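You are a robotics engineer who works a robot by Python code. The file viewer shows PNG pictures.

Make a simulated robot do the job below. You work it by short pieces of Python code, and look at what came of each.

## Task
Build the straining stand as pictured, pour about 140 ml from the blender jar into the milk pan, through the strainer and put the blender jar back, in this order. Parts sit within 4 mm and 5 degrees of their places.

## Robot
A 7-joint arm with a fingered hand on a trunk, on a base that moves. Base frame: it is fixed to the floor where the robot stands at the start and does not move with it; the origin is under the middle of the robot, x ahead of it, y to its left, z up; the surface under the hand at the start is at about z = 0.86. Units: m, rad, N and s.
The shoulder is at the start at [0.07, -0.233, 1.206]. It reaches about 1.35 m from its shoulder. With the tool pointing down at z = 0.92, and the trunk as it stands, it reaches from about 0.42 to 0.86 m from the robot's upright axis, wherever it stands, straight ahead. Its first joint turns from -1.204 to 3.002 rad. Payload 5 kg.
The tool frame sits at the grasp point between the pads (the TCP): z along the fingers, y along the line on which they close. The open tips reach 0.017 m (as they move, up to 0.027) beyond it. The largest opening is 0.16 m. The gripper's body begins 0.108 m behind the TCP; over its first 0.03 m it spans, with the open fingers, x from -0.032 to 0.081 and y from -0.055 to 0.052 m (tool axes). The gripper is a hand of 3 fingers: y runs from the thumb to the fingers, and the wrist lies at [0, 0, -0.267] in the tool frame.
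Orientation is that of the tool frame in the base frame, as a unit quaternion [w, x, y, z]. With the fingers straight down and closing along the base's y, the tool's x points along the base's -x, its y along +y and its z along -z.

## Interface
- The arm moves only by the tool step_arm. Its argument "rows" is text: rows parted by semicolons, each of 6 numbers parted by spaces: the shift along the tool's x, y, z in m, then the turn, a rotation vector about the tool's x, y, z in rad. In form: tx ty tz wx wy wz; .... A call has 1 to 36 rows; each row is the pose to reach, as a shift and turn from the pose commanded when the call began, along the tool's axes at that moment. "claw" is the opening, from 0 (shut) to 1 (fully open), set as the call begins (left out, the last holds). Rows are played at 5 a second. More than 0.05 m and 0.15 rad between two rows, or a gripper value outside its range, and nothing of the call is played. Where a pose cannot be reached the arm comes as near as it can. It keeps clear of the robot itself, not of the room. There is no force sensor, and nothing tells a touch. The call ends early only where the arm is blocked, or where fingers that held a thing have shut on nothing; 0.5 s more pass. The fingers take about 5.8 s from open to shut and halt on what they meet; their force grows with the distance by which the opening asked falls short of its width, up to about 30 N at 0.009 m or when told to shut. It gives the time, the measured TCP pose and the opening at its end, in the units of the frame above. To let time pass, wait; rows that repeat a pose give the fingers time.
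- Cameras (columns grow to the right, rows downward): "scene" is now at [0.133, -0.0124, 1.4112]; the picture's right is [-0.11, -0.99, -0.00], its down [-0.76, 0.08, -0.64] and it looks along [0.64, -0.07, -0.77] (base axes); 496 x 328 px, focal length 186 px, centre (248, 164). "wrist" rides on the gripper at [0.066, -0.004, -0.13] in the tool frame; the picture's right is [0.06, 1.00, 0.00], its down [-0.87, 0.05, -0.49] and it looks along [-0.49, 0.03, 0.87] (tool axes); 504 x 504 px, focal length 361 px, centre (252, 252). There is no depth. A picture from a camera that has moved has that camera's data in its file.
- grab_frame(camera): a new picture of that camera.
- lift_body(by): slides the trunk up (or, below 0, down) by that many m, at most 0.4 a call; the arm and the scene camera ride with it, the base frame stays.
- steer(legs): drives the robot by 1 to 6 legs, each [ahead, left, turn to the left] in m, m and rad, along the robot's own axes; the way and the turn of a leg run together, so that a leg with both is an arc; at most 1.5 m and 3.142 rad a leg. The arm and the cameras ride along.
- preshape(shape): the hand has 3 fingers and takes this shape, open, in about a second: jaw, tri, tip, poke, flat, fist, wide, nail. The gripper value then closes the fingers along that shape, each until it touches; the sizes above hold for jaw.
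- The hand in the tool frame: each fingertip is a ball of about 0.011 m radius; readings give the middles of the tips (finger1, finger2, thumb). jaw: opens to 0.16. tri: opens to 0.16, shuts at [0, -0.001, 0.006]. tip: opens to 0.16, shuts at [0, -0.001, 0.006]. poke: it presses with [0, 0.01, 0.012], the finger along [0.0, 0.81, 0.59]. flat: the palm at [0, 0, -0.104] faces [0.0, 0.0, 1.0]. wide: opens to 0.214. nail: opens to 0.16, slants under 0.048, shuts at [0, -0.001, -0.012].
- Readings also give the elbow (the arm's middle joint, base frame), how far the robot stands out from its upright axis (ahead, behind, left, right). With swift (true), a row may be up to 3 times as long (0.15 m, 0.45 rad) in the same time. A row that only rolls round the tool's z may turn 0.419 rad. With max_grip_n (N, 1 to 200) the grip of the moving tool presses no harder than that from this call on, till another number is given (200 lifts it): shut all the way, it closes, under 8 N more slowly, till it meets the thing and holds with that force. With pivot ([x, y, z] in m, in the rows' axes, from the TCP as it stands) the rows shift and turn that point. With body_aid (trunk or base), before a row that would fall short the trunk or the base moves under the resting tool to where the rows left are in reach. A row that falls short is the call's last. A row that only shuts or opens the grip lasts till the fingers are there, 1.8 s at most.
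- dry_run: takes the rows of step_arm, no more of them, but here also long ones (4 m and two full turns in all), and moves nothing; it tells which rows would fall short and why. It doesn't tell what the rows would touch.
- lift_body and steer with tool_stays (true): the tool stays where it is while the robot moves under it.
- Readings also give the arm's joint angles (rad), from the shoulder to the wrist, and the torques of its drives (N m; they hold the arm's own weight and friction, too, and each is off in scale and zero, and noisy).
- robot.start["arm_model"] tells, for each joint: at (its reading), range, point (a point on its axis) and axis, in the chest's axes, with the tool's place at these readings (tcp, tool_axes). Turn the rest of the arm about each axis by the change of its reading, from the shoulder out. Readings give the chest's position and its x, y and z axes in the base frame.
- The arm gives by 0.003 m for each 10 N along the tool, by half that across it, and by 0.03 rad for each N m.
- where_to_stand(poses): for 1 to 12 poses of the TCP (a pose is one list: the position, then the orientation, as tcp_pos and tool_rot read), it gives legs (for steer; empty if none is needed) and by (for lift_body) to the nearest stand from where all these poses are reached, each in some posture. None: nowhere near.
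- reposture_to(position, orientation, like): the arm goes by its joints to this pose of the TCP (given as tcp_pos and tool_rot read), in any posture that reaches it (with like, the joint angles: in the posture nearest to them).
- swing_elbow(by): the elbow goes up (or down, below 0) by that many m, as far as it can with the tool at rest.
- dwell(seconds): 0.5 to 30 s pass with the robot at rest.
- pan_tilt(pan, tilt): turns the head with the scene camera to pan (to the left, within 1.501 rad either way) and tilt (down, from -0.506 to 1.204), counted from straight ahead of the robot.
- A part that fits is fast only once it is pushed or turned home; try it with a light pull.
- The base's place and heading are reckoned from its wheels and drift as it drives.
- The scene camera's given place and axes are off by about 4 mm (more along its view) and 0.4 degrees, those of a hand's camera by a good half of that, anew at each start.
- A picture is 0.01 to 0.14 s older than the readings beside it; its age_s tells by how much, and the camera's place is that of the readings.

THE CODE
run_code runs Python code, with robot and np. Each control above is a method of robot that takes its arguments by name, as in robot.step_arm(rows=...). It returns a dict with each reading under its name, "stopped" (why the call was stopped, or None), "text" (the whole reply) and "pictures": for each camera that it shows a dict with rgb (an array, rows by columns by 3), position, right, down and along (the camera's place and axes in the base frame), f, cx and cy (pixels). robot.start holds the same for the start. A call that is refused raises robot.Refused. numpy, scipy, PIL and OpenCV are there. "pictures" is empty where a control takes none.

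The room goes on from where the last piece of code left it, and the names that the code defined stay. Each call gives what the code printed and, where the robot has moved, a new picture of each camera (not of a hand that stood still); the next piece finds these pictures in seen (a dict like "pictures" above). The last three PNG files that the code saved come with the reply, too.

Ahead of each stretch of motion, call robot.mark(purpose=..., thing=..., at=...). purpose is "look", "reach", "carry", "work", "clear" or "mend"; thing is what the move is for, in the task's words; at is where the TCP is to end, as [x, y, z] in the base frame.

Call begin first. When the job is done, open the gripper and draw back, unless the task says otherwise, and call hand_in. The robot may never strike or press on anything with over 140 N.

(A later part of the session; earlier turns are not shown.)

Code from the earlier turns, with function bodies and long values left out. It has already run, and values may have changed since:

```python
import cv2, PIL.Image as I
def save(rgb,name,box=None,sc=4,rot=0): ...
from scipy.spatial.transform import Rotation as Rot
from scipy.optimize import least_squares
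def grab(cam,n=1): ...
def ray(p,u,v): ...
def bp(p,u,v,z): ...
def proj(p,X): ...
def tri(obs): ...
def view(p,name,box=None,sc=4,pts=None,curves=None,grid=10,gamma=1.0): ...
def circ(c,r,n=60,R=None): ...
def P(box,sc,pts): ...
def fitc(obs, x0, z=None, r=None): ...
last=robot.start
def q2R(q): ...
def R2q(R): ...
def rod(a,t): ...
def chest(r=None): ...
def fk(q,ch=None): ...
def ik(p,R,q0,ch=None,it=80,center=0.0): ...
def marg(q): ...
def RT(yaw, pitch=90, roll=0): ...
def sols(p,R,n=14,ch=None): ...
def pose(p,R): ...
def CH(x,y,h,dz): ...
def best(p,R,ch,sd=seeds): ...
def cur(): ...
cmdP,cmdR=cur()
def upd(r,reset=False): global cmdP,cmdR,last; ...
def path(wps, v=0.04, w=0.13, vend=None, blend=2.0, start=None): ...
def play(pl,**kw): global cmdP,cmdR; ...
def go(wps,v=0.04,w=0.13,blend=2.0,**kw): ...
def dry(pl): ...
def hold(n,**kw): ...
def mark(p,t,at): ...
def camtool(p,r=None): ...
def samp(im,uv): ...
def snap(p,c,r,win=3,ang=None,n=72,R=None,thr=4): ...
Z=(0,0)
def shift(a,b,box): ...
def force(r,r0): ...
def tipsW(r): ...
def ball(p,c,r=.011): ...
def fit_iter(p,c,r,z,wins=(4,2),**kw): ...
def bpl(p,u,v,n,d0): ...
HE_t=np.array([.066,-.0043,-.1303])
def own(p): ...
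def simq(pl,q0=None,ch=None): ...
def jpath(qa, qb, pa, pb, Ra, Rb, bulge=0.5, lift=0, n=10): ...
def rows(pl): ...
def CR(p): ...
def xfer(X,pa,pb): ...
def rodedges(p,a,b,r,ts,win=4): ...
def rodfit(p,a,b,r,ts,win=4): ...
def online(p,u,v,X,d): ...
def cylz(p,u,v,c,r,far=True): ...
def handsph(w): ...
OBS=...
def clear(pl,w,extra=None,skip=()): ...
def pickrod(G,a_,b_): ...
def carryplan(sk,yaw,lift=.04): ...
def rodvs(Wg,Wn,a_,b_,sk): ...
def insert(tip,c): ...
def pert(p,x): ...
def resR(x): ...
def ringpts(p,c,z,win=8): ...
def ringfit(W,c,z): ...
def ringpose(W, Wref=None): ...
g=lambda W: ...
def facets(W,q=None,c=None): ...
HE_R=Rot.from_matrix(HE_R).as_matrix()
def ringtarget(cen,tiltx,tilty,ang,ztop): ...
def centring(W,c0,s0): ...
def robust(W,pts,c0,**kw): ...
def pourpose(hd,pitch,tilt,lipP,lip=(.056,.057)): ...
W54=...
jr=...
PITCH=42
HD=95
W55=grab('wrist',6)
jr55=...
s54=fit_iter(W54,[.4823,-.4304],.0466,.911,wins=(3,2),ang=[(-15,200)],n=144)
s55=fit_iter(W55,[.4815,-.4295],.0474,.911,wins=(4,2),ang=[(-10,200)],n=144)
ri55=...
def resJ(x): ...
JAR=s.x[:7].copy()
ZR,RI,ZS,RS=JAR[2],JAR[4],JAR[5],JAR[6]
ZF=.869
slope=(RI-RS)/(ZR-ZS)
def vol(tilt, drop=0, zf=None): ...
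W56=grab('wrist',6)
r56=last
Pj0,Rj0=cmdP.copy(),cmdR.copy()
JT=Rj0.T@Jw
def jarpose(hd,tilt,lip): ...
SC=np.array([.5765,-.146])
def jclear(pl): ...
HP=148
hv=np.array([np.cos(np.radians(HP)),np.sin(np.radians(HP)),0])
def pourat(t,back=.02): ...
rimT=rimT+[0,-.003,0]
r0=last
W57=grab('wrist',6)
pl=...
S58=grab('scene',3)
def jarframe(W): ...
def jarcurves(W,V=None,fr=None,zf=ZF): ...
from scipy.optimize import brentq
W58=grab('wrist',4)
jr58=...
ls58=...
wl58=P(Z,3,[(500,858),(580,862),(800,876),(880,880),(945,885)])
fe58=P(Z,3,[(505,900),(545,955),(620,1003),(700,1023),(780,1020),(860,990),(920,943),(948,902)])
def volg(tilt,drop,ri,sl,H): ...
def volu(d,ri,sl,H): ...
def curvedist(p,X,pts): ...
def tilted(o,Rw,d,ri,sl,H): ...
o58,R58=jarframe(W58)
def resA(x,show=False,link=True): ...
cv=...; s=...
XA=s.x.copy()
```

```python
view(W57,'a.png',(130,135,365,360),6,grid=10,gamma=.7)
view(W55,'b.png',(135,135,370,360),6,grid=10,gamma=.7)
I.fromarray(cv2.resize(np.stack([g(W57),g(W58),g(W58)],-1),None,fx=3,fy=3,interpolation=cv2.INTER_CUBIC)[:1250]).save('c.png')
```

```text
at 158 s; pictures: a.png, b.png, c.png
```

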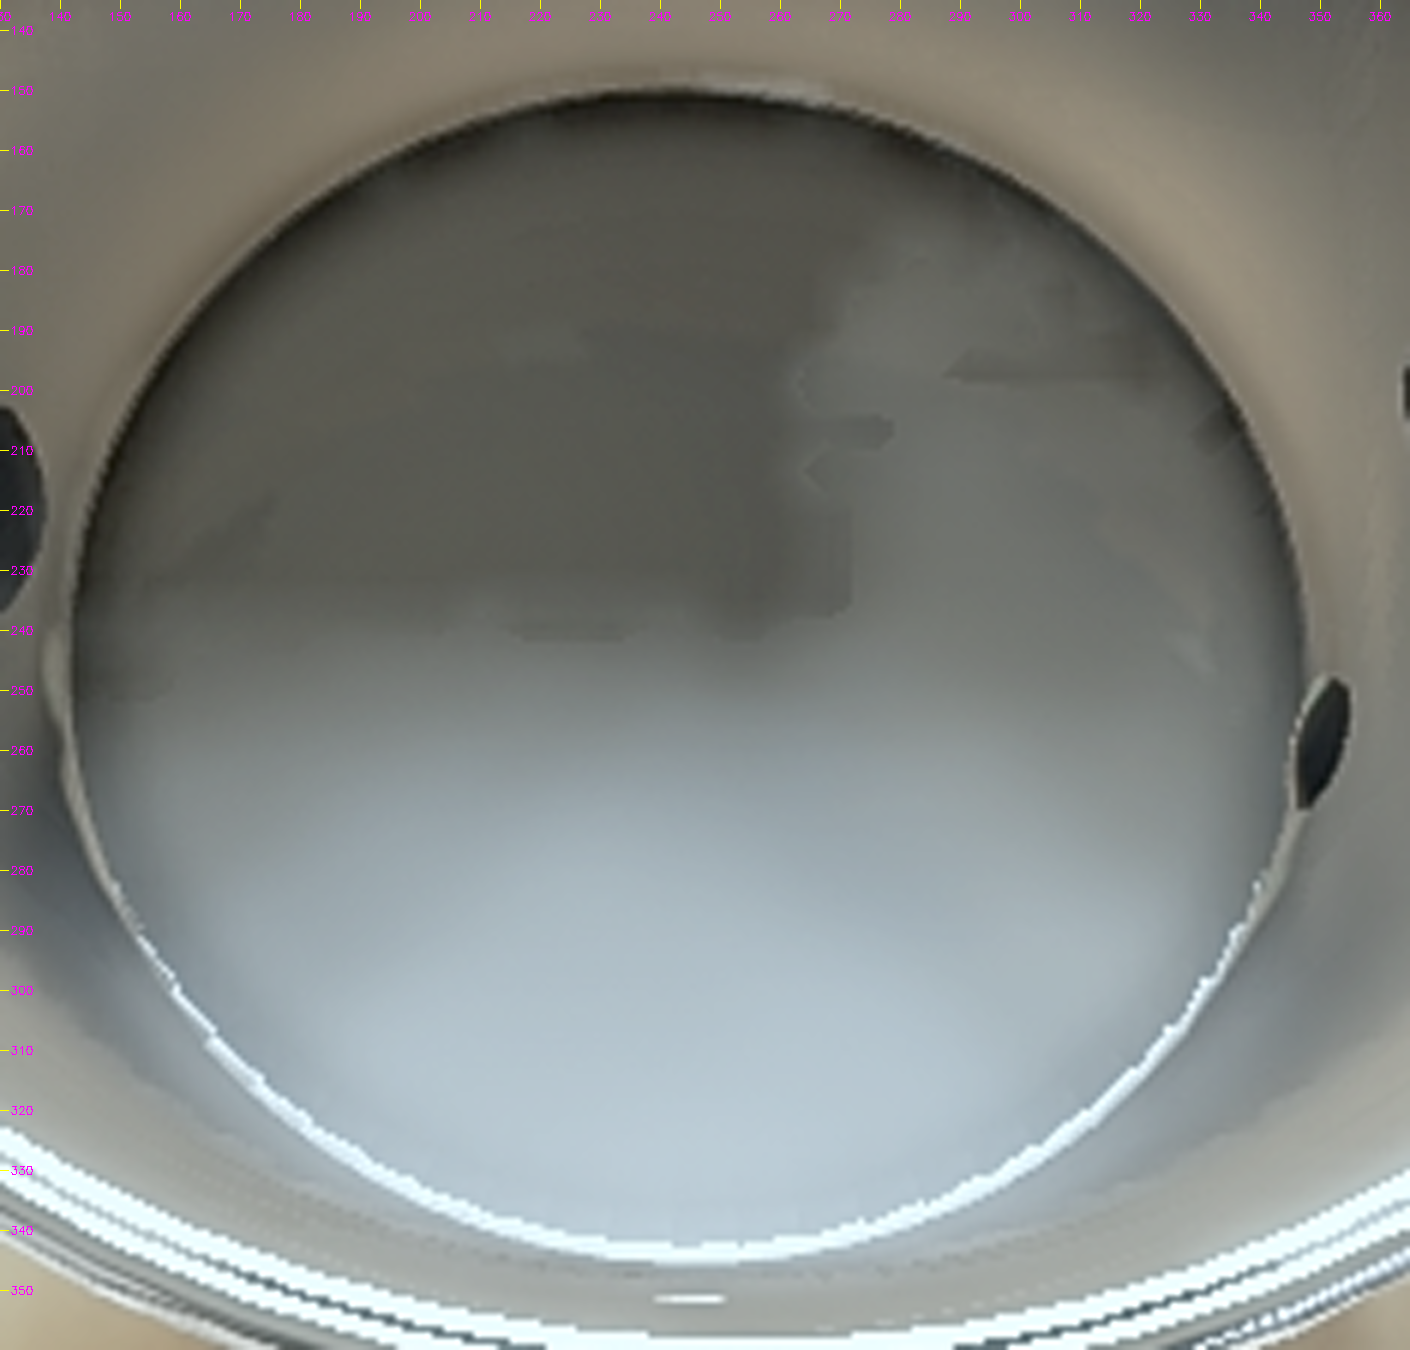

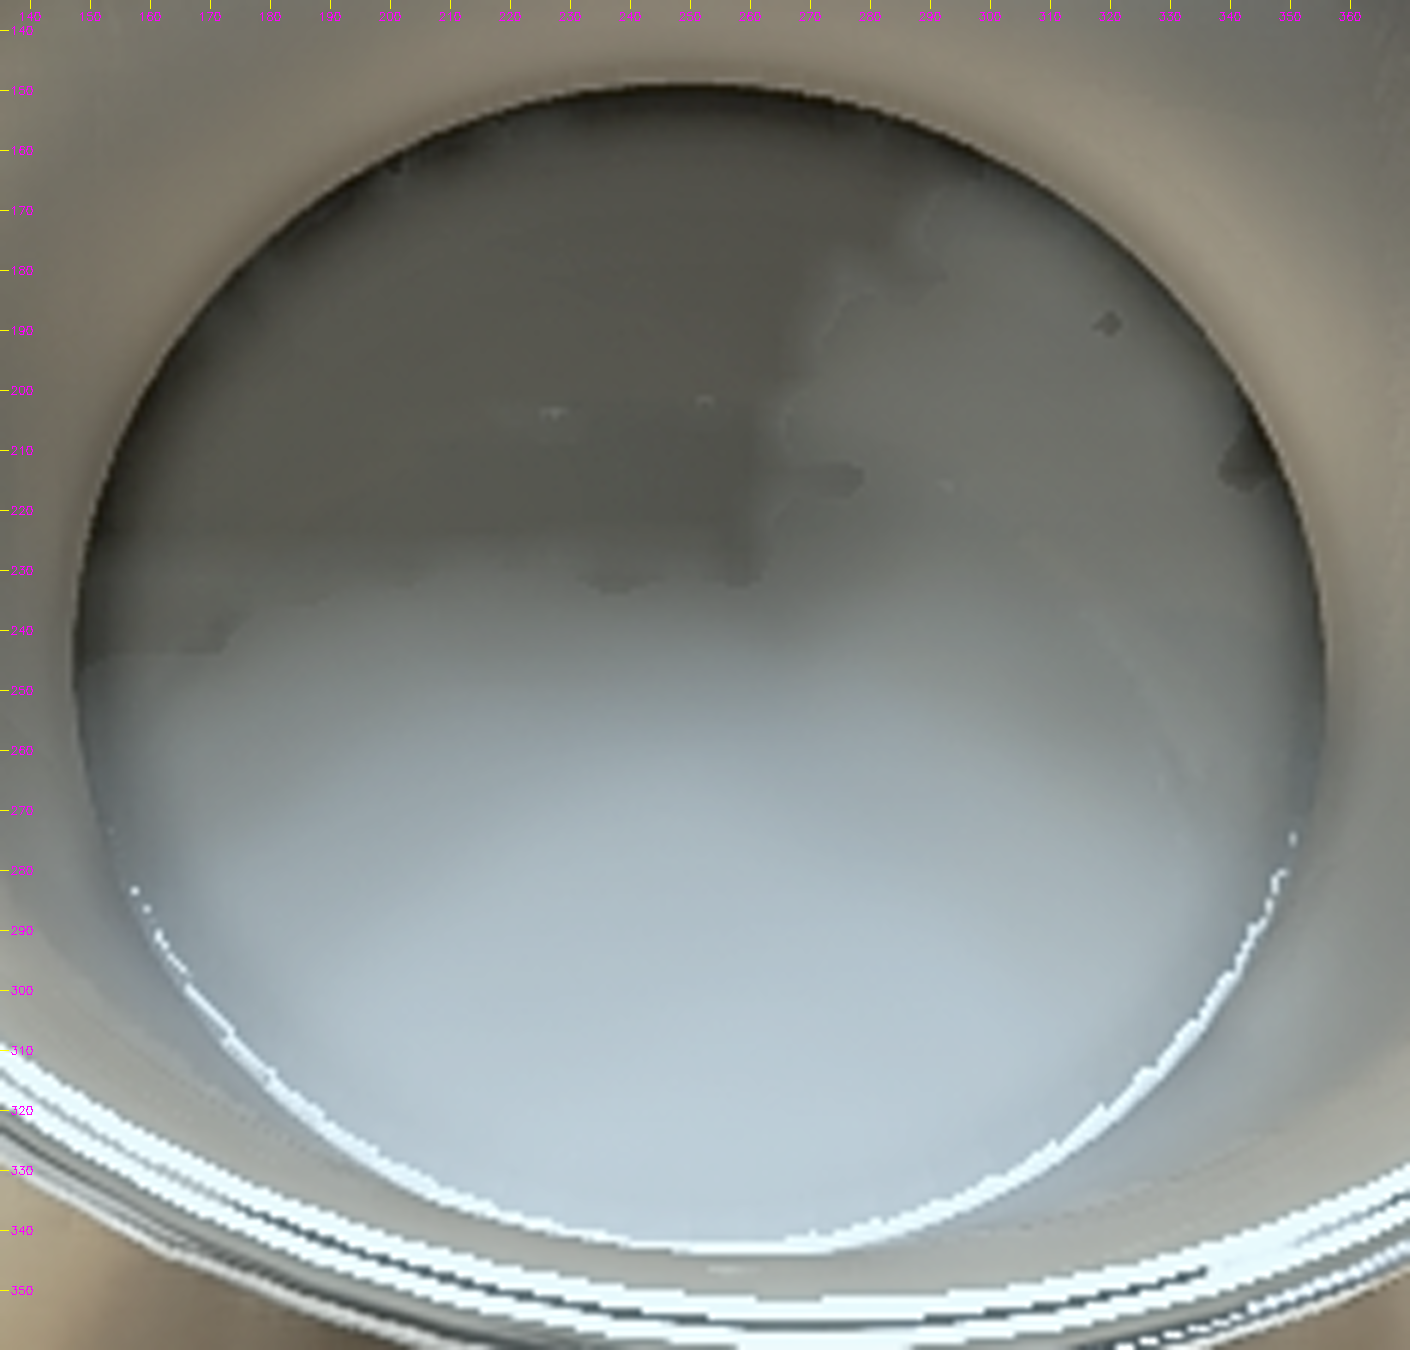

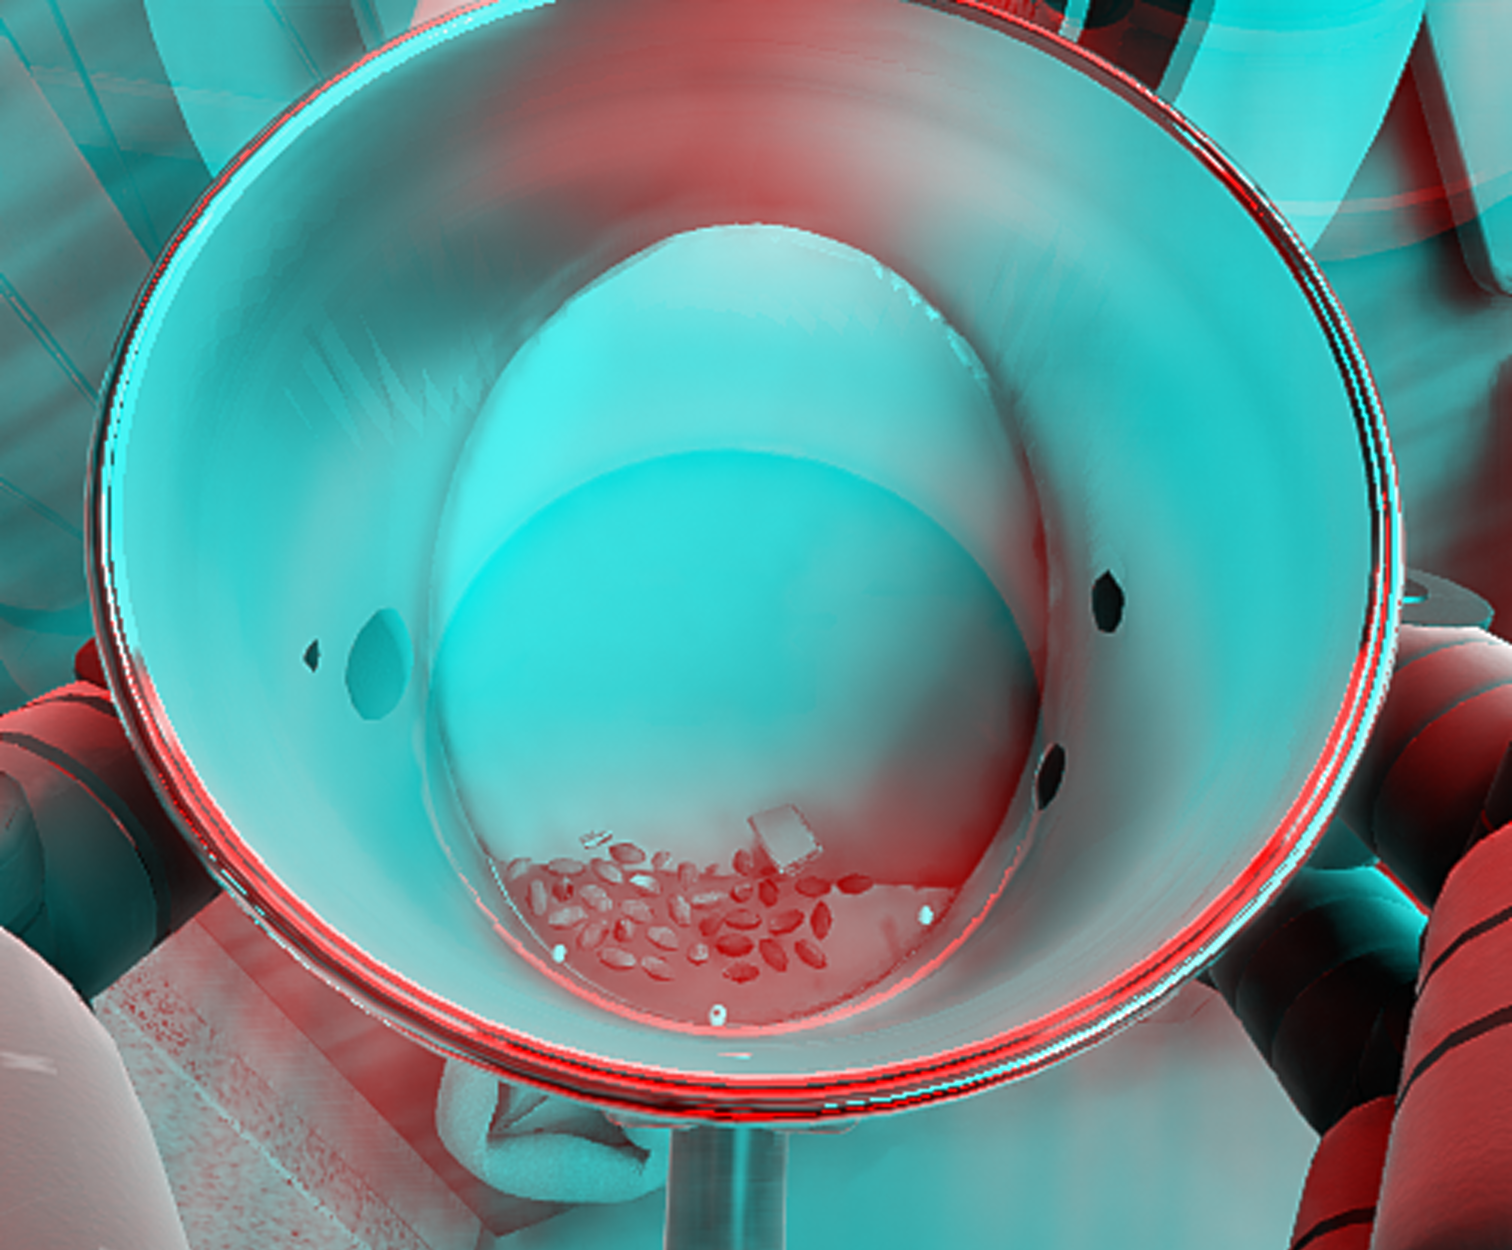

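```python
mark('work','blender jar',pourat(78)[0])
pl=path([pourat(t) for t in (50,53,56)],w=.022,blend=3);play(pl)
upd(robot.dwell(seconds=1.0))
W59=grab('wrist',2);S59=grab('scene',1)
def jf(W):
    o,Rw=o58+XA[21:24],Rot.from_rotvec(XA[24:27]).as_matrix()@R58
    return xfer(o,W58,W),Rot.from_matrix(CR(W)@np.linalg.inv(CR(W58))@Rw).as_matrix()
o,Rw=jf(W59);tl=np.arccos(Rw[2,2]);d=brentq(lambda d:volg(tl,d,*XA[4:7])-150,-.02,.05);print(np.degrees(tl),d)
L,Fl,WL,V,_=tilted(o,Rw,d,*XA[4:7])
view(W59,'a.png',(110,0,390,360),4,curves=[L[::4],Fl[::4],WL])
```

```text
t 161.1 stop None tcp [ 0.6607 -0.1958  1.1355] err mm [-1.6  0.7  1.4] rot [ 0.12 -0.03  0.23] w 0.0895 q [ 1.94  0.65 -2.09  2.15 -1.24 -0.04  2.  ] chest [0.0068, -0.006, 1.5058]
t 162.3 stop None tcp [ 0.6607 -0.1959  1.1355] err mm [-1.6  0.6  1.4] rot [ 0.13 -0.03  0.12] w 0.0895 q [ 1.94  0.65 -2.09  2.15 -1.24 -0.04  2.  ] chest [0.0068, -0.0062, 1.5058]
54.03966440270222 0.0067193066497327845
at 163 s; pictures: scene, wrist, a.png
```

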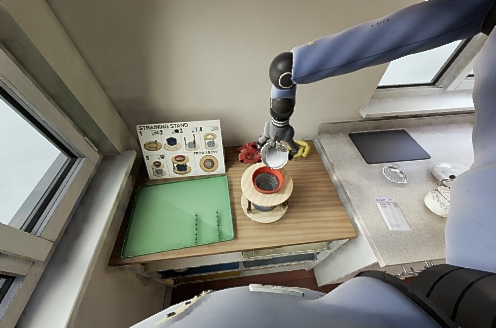

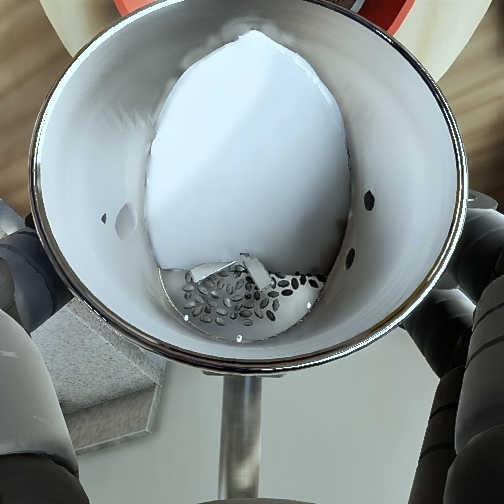

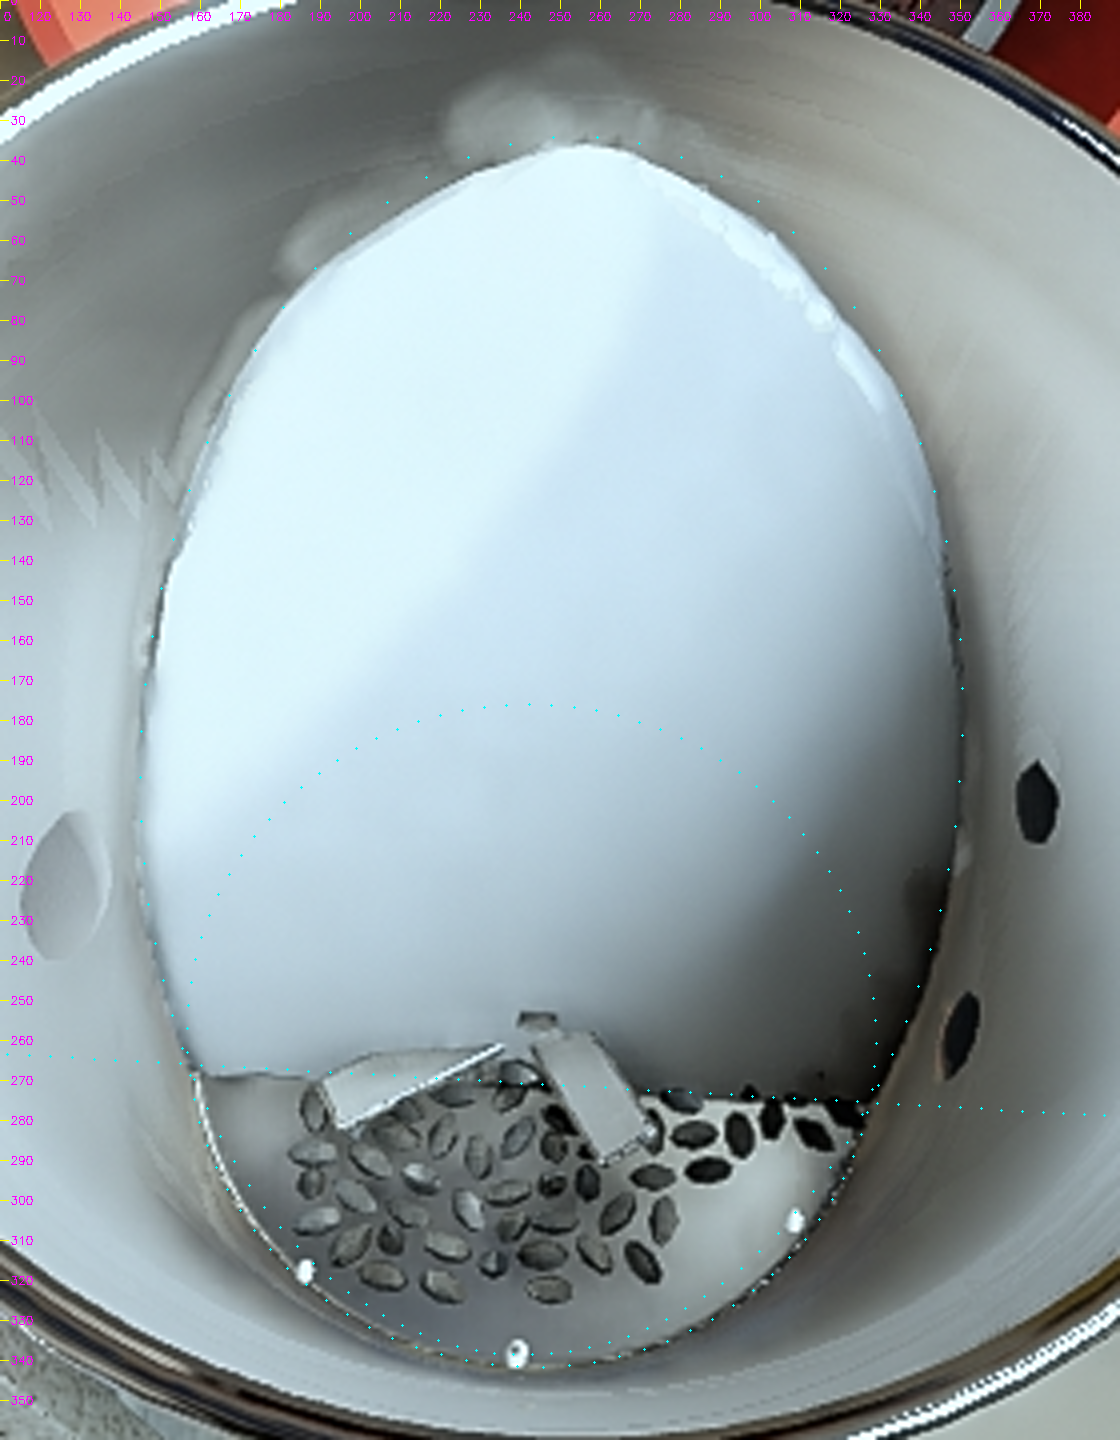

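```python
B57=(130,135);B59=(110,0);B58=(130,50)
ls57=P(B57,6,[(680,88),(480,120),(300,215),(160,370),(85,540),(70,690),(95,840),(175,993),(350,1163),(520,1238),(690,1261),(880,1230),(1060,1143),(1200,1000),(1303,620),(1250,430),(1120,258),(900,128)])
ls58b=P(B58,5,[(600,122),(470,145),(300,255),(190,380),(110,540),(70,740),(75,930),(110,1090),(155,1175),(720,143),(850,215),(980,355),(1060,520),(1098,730),(1080,930),(1030,1090),(965,1205)])
wl58b=P(B58,5,[(180,1187),(290,1185),(670,1213),(830,1223),(930,1227)])
fe58b=P(B58,5,[(185,1235),(240,1310),(340,1400),(450,1447),(560,1460),(680,1445),(800,1397),(880,1325),(935,1250)])
ls59=P(B59,4,[(590,142),(480,172),(330,263),(250,352),(185,520),(147,700),(140,850),(160,980),(190,1062),(680,175),(790,262),(900,400),(948,580),(963,780),(938,960),(890,1078)])
wl59=P(B59,4,[(215,1078),(290,1075),(470,1082),(650,1097),(730,1099),(860,1103)])
fe59=P(B59,4,[(198,1100),(215,1165),(270,1245),(360,1322),(450,1360),(530,1368),(630,1353),(730,1312),(800,1240),(858,1150)])
def resB(x,show=False,link=3):
    ro,ri,sl,H,d0,d1,d2=x[:7];o=o58+x[7:10];Rw=Rot.from_rotvec(x[10:13]).as_matrix()@R58
    fr=lambda W:(xfer(o,W58,W),Rot.from_matrix(CR(W)@np.linalg.inv(CR(W58))@Rw).as_matrix())
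    L0,_,_,V0,t0=tilted(*fr(W57),d0,ri,sl,H);L1,F1,WL1,V1,t1=tilted(o,Rw,d1,ri,sl,H);L2,F2,WL2,V2,t2=tilted(*fr(W59),d2,ri,sl,H)
    parts=[curvedist(W58,o+circ([0,0,0],ro,360)@Rw.T,jr58)/2,curvedist(W57,L0,ls57),curvedist(W58,L1,ls58b),curvedist(W58,F1,fe58b),curvedist(W58,WL1,wl58b),curvedist(W59,L2,ls59)/1.5,curvedist(W59,F2,fe59),curvedist(W59,WL2,wl59)]
    if show: print('V',round(V0,1),round(V1,1),round(V2,1),'tilt',np.degrees([t0,t1,t2]).round(2),[float(np.sqrt(np.mean(p**2)).round(2)) for p in parts])
    return np.r_[np.concatenate(parts)/.7,(ro-.0569)/.0004,(ri-sl*.06-.0478)/.0004,x[7:10]/.002,x[10:13]/.012,(V0-V1)/link,(V2-V1)/link]
for link in (1000,2):
    s=least_squares(resB,np.r_[.0569,.0535,.09,.099,.073,.019,.007,np.zeros(6)],x_scale=.001,kwargs={'link':link});print(s.x[:7],s.x[7:]*1000);resB(s.x,True)
    if link==1000: XB=s.x.copy()
print([(t,round(volg(np.radians(t),0,*XB[1:4])),round(volg(np.radians(t),-.002,*XB[1:4]))) for t in range(58,90,2)])
```

```text
[0.0566 0.0529 0.0775 0.0989 0.0722 0.0201 0.0074] [ 0.8831 -0.068   1.3745 16.9015 30.5663 -2.6213]
V 165.2 156.2 154.7 tilt [ 2.1  44.04 53.92] [0.5, 0.54, 0.66, 0.67, 0.94, 0.98, 0.64, 0.97]
[0.0566 0.0527 0.0747 0.0986 0.0725 0.0202 0.0075] [ 0.9246 -0.0975  1.4429 18.6982 32.5786 -3.0524]
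V 160.9 156.7 155.7 tilt [ 2.25 43.89 53.77] [0.52, 0.63, 0.62, 0.73, 0.89, 0.96, 0.7, 0.95]
[(58, 177, 195), (60, 156, 174), (62, 137, 154), (64, 119, 136), (66, 103, 118), (68, 87, 102), (70, 72, 86), (72, 58, 71), (74, 46, 58), (76, 34, 46), (78, 24, 34), (80, 15, 24), (82, 8, 15), (84, 2, 8), (86, 0, 3), (88, 0, 1)]
at 163 s; pictures: none, as the robot has not moved
```

```python
pl=path([pourat(t,.016) for t in (60,64,68,72,76,80)],w=.021,blend=3)
o_=simq(pl+[pourat(85,.016)]);print(o_[-1][0].round(2),max(e for q,e in o_))
t=robot.dry_run(rows=rows(pl+[pourat(85,.016)]))['text'];print(t)
if 'every row' in t:
    play(pl)
    W60=grab('wrist',1);S60=grab('scene',1)
    upd(robot.dwell(seconds=1.5))
    W61=grab('wrist',1);S61=grab('scene',1)
    def jf(W):
        o,Rw=o58+XB[7:10],Rot.from_rotvec(XB[10:13]).as_matrix()@R58
        return xfer(o,W58,W),Rot.from_matrix(CR(W)@np.linalg.inv(CR(W58))@Rw).as_matrix()
    def levels(W,Vs):
        o,Rw=jf(W);tl=np.arccos(Rw[2,2]);cv=[o+circ([0,0,0],XB[0],90)@Rw.T]
        for V in Vs:
            d=brentq(lambda d:volg(tl,d,*XB[1:4])-V,-.03,.12);L,Fl,WL,_,_=tilted(o,Rw,d,*XB[1:4]);z=(L-o)@Rw[:,2]
            cv+=[L[(z<0)&(z>-XB[3])][::2],WL[np.linalg.norm(WL-(o-XB[3]*Rw[:,2]),axis=1)<.046]];print(V,round(d,4),end='; ')
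        print('tilt',np.degrees(tl));return cv+[Fl[::6]]
    view(W61,'a.png',(110,0,390,360),4,curves=levels(W61,(15,30,50)))
    view(W60,'b.png',(110,0,390,360),3)
    I.fromarray(np.hstack([cv2.resize(w['rgb'][125:230,230:305],None,fx=9,fy=9,interpolation=cv2.INTER_CUBIC) for w in (S60,S61)])).save('c.png')
```

```text
[ 1.97  0.31 -2.24  2.35 -1.47 -0.46  2.59] 9.135881653572013e-05
every row is in reach
fingertips at the last pose, as now bent (base frame): [[0.663, -0.133, 1.133], [0.683, -0.147, 1.151], [0.613, -0.236, 1.143]]
t 172.2 stop None tcp [ 0.6448 -0.1854  1.1414] err mm [-1.7  1.2  1.6] rot [-0.13  0.18  0.2 ] w 0.0895 q [ 2.04  0.34 -2.29  2.33 -1.31 -0.39  2.47] chest [0.0075, -0.0052, 1.505]
t 174.3 stop None tcp [ 0.6447 -0.1859  1.1417] err mm [-1.8  0.7  1.9] rot [-0.1   0.17  0.09] w 0.0895 q [ 2.04  0.34 -2.29  2.34 -1.31 -0.39  2.47] chest [0.0075, -0.0054, 1.505]
15 0.0023; 30 -0.0012; 50 -0.0047; tilt 78.0040922185071
at 175 s; pictures: scene, wrist, a.png, b.png, c.png
```

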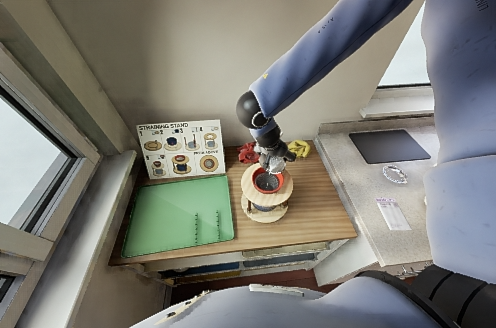

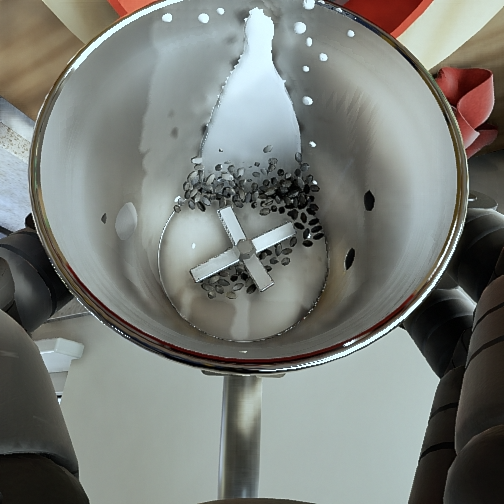

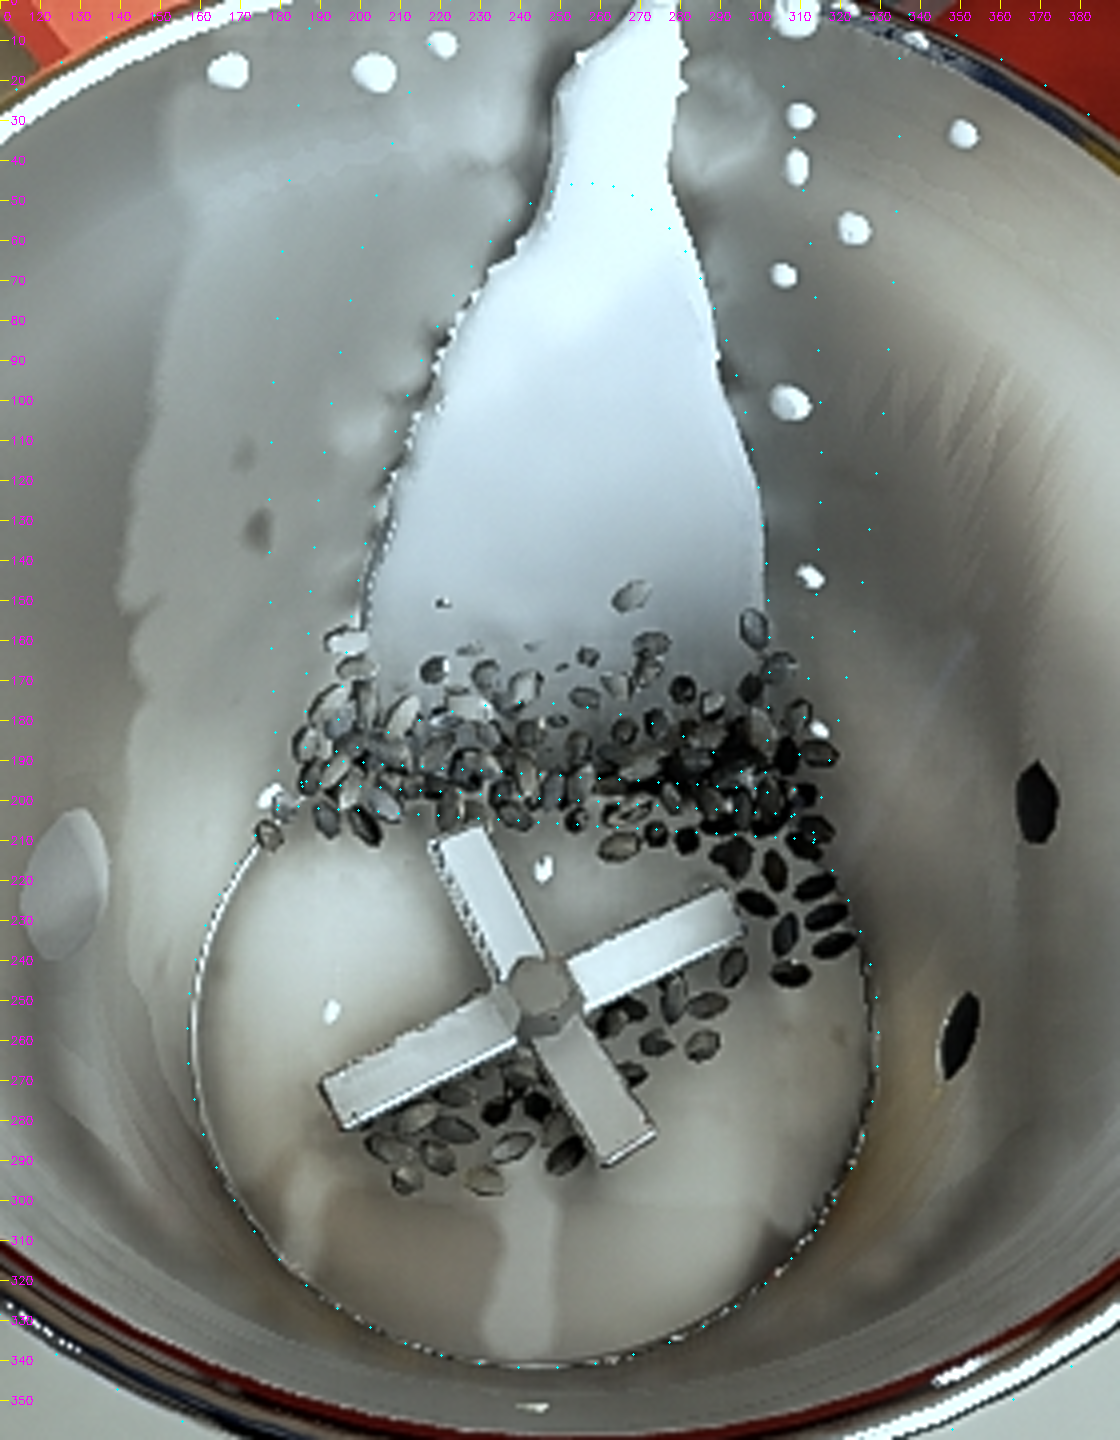

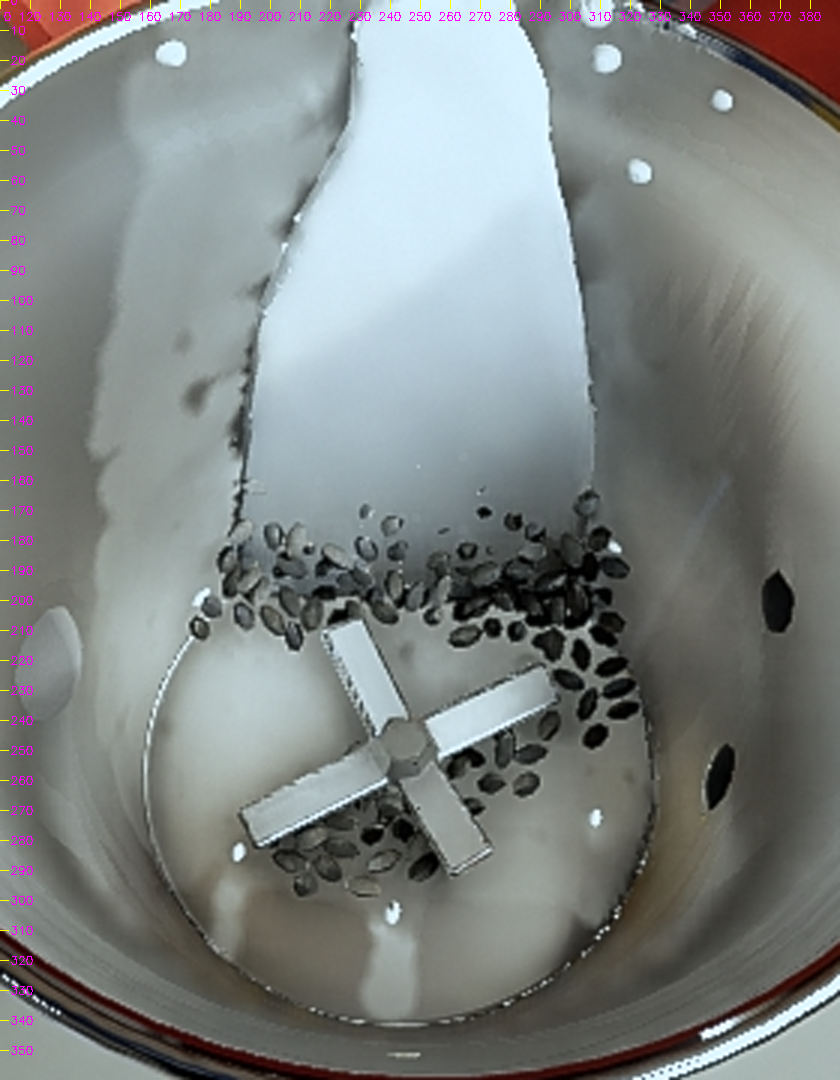

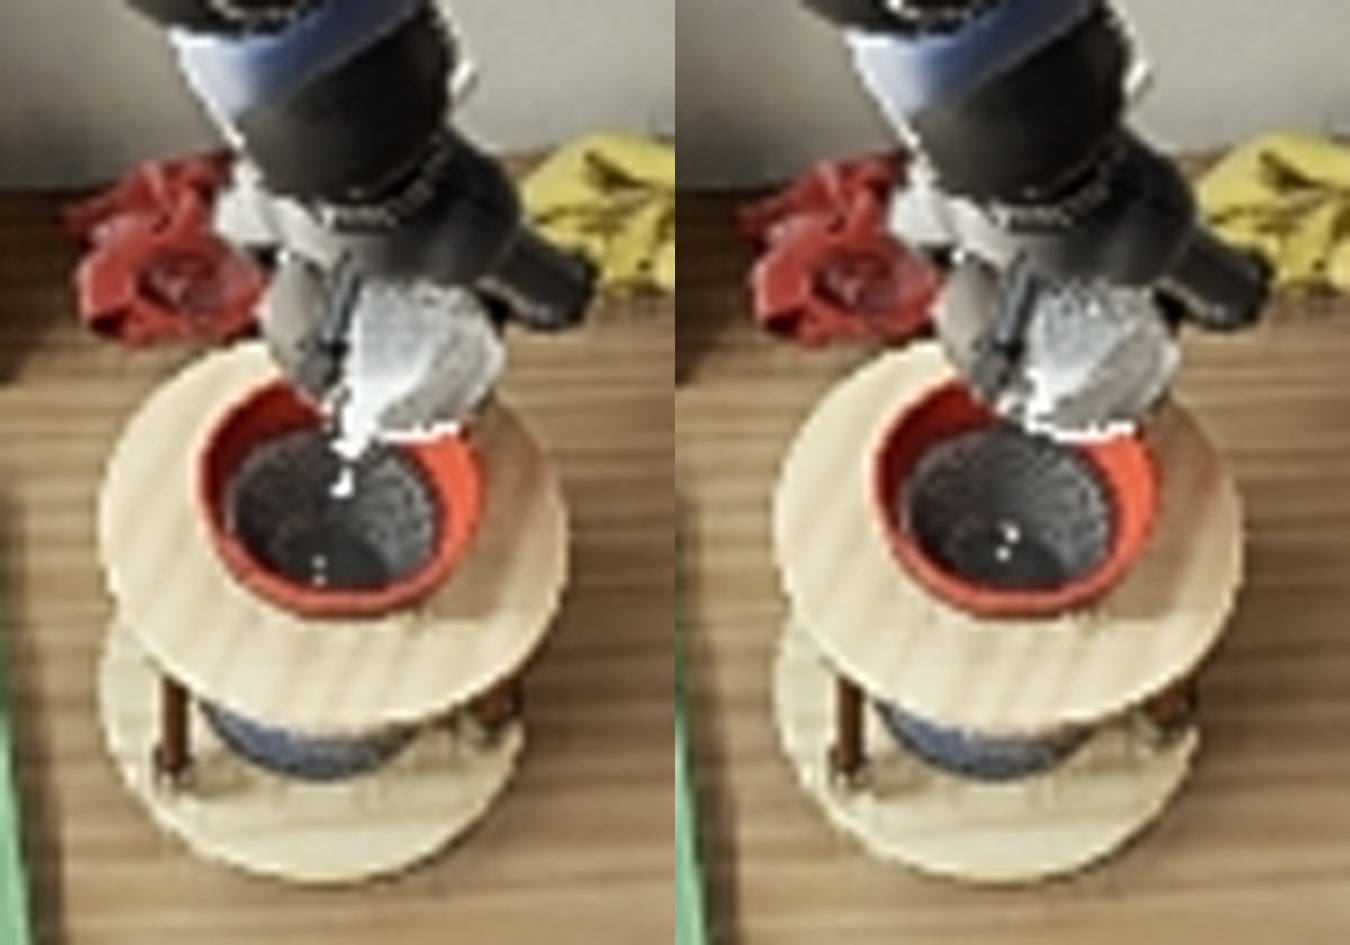

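```python
Pb=Pj0+[.002,0,0]
mark('carry','blender jar',Pb)
pl=path([pourat(70,.017),pourat(60,.018),pourat(48),pourat(35,.04),(*jarpose(HP-8,6,np.r_[SC,1.165]-.135*hv+[-.01,-.015,0]),.03),(Pb+[0,0,.06],Rj0,.03),(Pb+[0,0,.012],None,.016)],w=.075,blend=3)
print(len(pl),jclear(pl).min())
t=robot.dry_run(rows=rows(pl[:36]))['text'];print(t)
if 'every row' in t and len(pl)<=36 and jclear(pl).min()>.009:
    play(pl);r0=last
    W62=grab('wrist',2);S62=grab('scene',2)
    view(S62,'b.png',(220,140,400,250),8)
    I.fromarray(cv2.resize(np.stack([g(W57),g(W62),g(W62)],-1),None,fx=2,fy=2,interpolation=cv2.INTER_CUBIC)).save('a.png')
```

```text
35 0.01079040287686663
every row is in reach
fingertips at the last pose, as now bent (base frame): [[0.538, -0.417, 0.948], [0.538, -0.437, 0.925], [0.425, -0.438, 0.937]]
t 182.8 stop None tcp [ 0.4849 -0.4375  0.9407] err mm [ 1.3 -2.1  1.7] rot [-0.05 -0.17  0.16] w 0.0893 q [ 1.43  1.44 -2.11  1.86 -0.67  0.6   1.9 ] chest [0.0039, -0.0098, 1.5073]
at 184 s; pictures: scene, wrist, b.png, a.png
```

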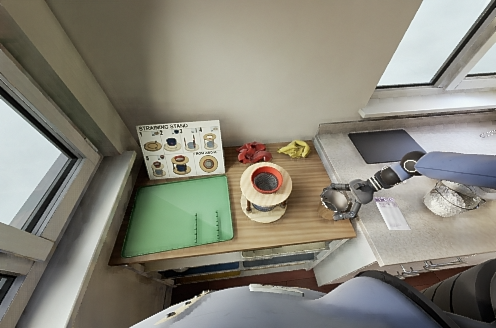

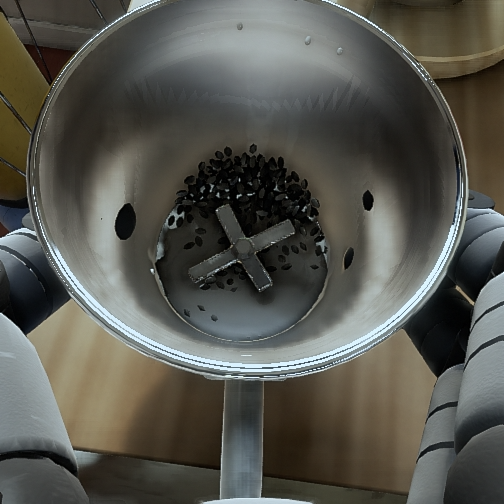

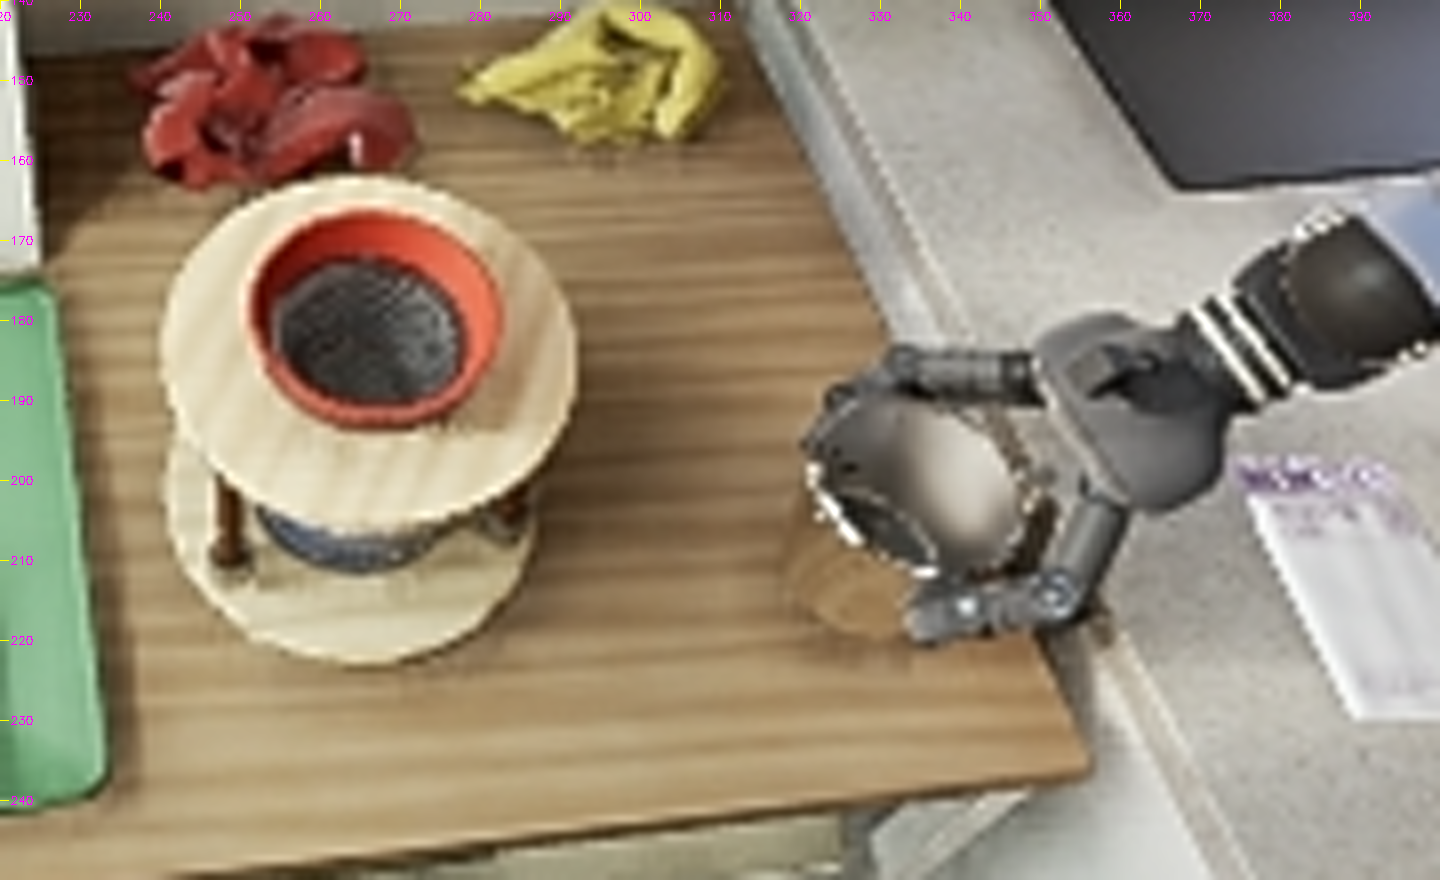

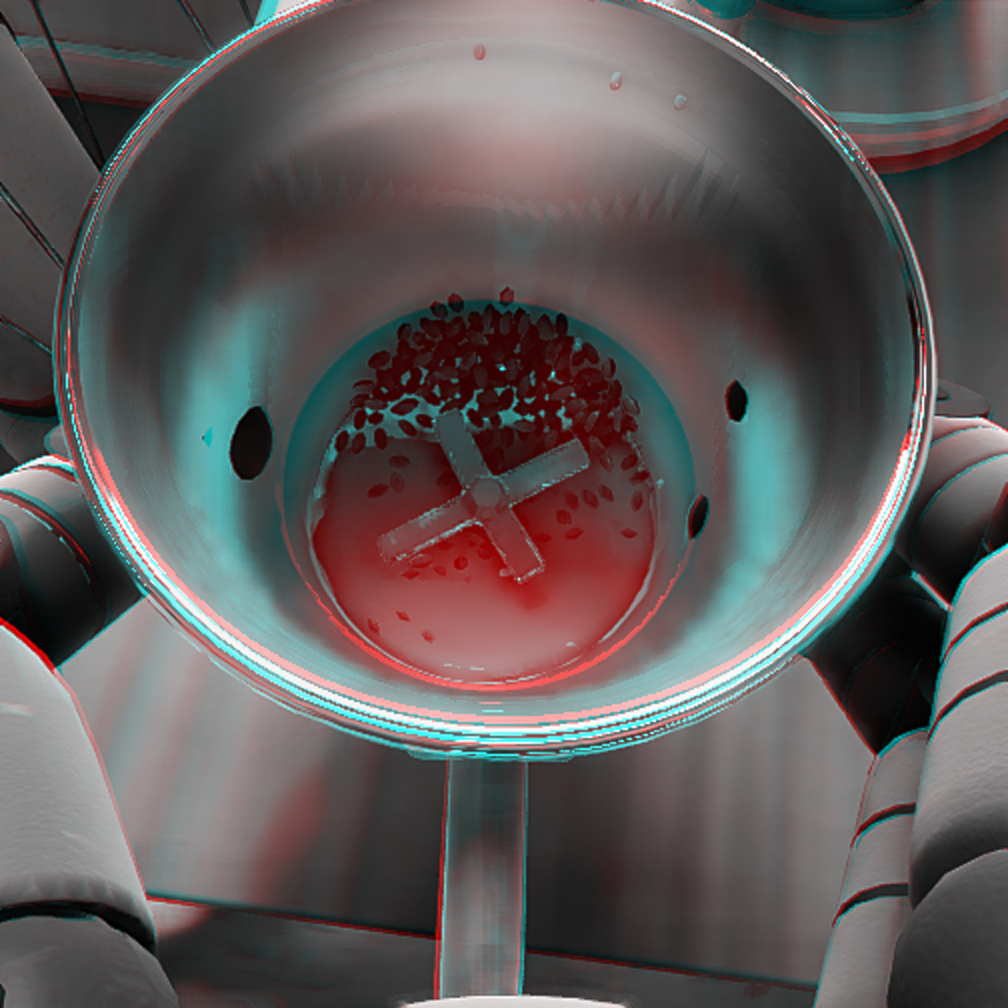

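```python
Rb=RT(HD,PITCH+1.2)
go([(Pb+[0,.001,-.0005],Rb,.004)],blend=1);F=force(last,r0);print(F,last['joint torques'],r0['joint torques'],r56['joint torques'])
W63=grab('wrist',1);print(shift(W56,W63,(0,425,180,504)),W63['position'],W56['position'])
```

```text
t 185.5 stop None tcp [ 0.483  -0.434   0.9288] err mm [-0.6  0.4  2.3] rot [ 0.09 -0.08  0.09] w 0.0893 q [ 1.42  1.42 -2.11  1.86 -0.66  0.57  1.9 ] chest [0.0037, -0.0097, 1.5074]
[0.9 0.  1.7] [21.97, 8.06, 14.14, 5.69, 0.77, 1.26, 0.09] [22.21, 6.77, 15.6, 4.42, 1.1, 1.84, 0.35] [20.99, 8.34, 13.45, 4.54, 0.31, 0.96, 0.29]
(0.0, 0.0, 0.957) [ 0.483  -0.4851  1.0662] [ 0.4817 -0.4887  1.0643]
at 185 s; pictures: scene, wrist
```

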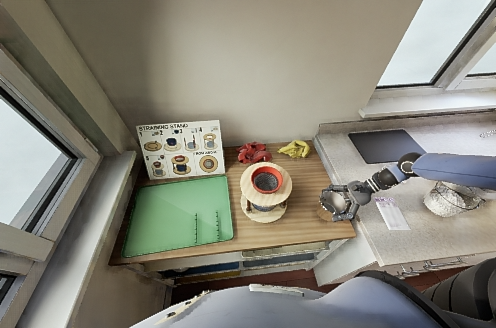

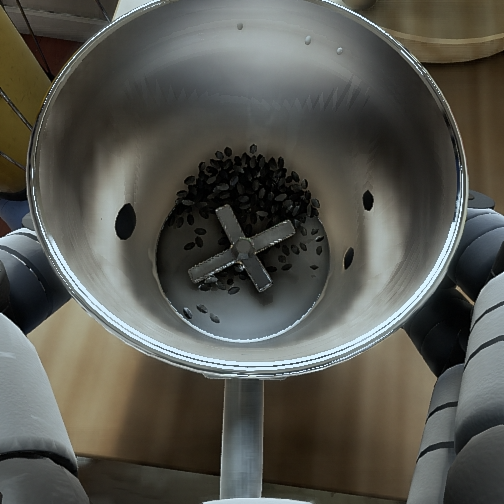

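```python
OBS['jar']=(.482,-.431,.058,.986);OBS['handle']=(.49,-.51,.024,.975)
Rl=RT(78,16);Pl=np.array([.485,-.565,1.165])-Rl@HE_t
mark('clear','blender jar',Pl)
hold(1,claw=.85)
pl=path([(cmdP+[0,-.015,.05],None,.02),(cmdP+[.005,-.03,.10],RT(90,36),.025),(Pl,Rl,.025)],w=.09)
cl=clear(pl[2:],.14);t=robot.dry_run(rows=rows(pl))['text'];print(t,fk(simq(pl)[-1][0])[2][3:5])
print(last['fingertips'])
```

```text
t 187.0 stop None tcp [ 0.4831 -0.434   0.9283] err mm [-0.5  0.4  1.8] rot [ 0.01 -0.01  0.12] w 0.1345 q [ 1.42  1.42 -2.11  1.86 -0.66  0.57  1.9 ] chest [0.0036, -0.0095, 1.5073]
{'table': (0.069, 0, 12), 'stand': (0.154, 0, 0), 'strainer': (0.198, 0, 0), 'jar': (0.009, 0, 2), 'handle': (0.028, 0, 22)}
every row is in reach
fingertips at the last pose, as now bent (base frame): [[0.59, -0.468, 1.08], [0.588, -0.476, 1.051], [0.434, -0.441, 1.065]] [[ 0.0804 -0.8015  1.4831]
 [ 0.4003 -0.7348  1.2099]]
[[0.0142, 0.0776, 0.0056], [-0.0154, 0.0777, 0.006], [-0.0004, -0.0795, 0.0052]]
at 187 s; pictures: scene, wrist
```

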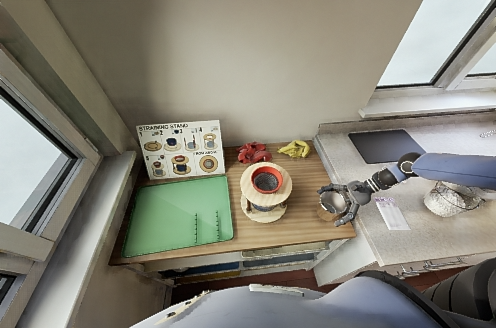

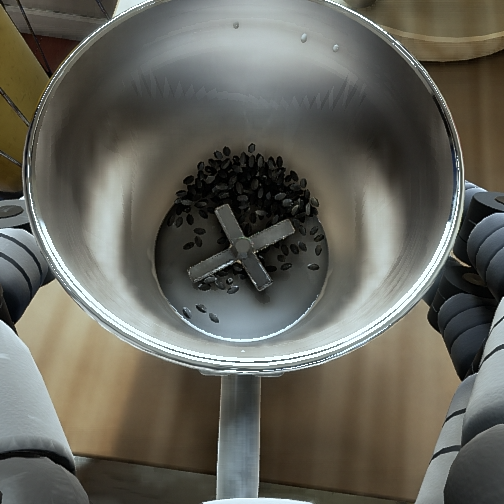

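```python
play(pl,claw=1.0)
W64=grab('wrist',6);S64=grab('scene',3)
q=proj(W64,np.array([*SC,.97]))[0].astype(int);box=(max(0,q[0]-125),max(0,q[1]-125),q[0]+125,q[1]+125);print(box)
view(W64,'a.png',box,6,gamma=.7)
```

```text
t 189.7 stop None tcp [ 0.5123 -0.4597  1.0679] err mm [0.8 1.5 2.3] rot [-0.35  0.06  0.23] w 0.1593 q [ 1.39  1.61 -2.08  1.86 -0.2   0.97  2.29] chest [0.002, -0.0101, 1.5069]
(np.int64(125), 0, np.int64(375), np.int64(240))
at 190 s; pictures: scene, wrist, a.png
```

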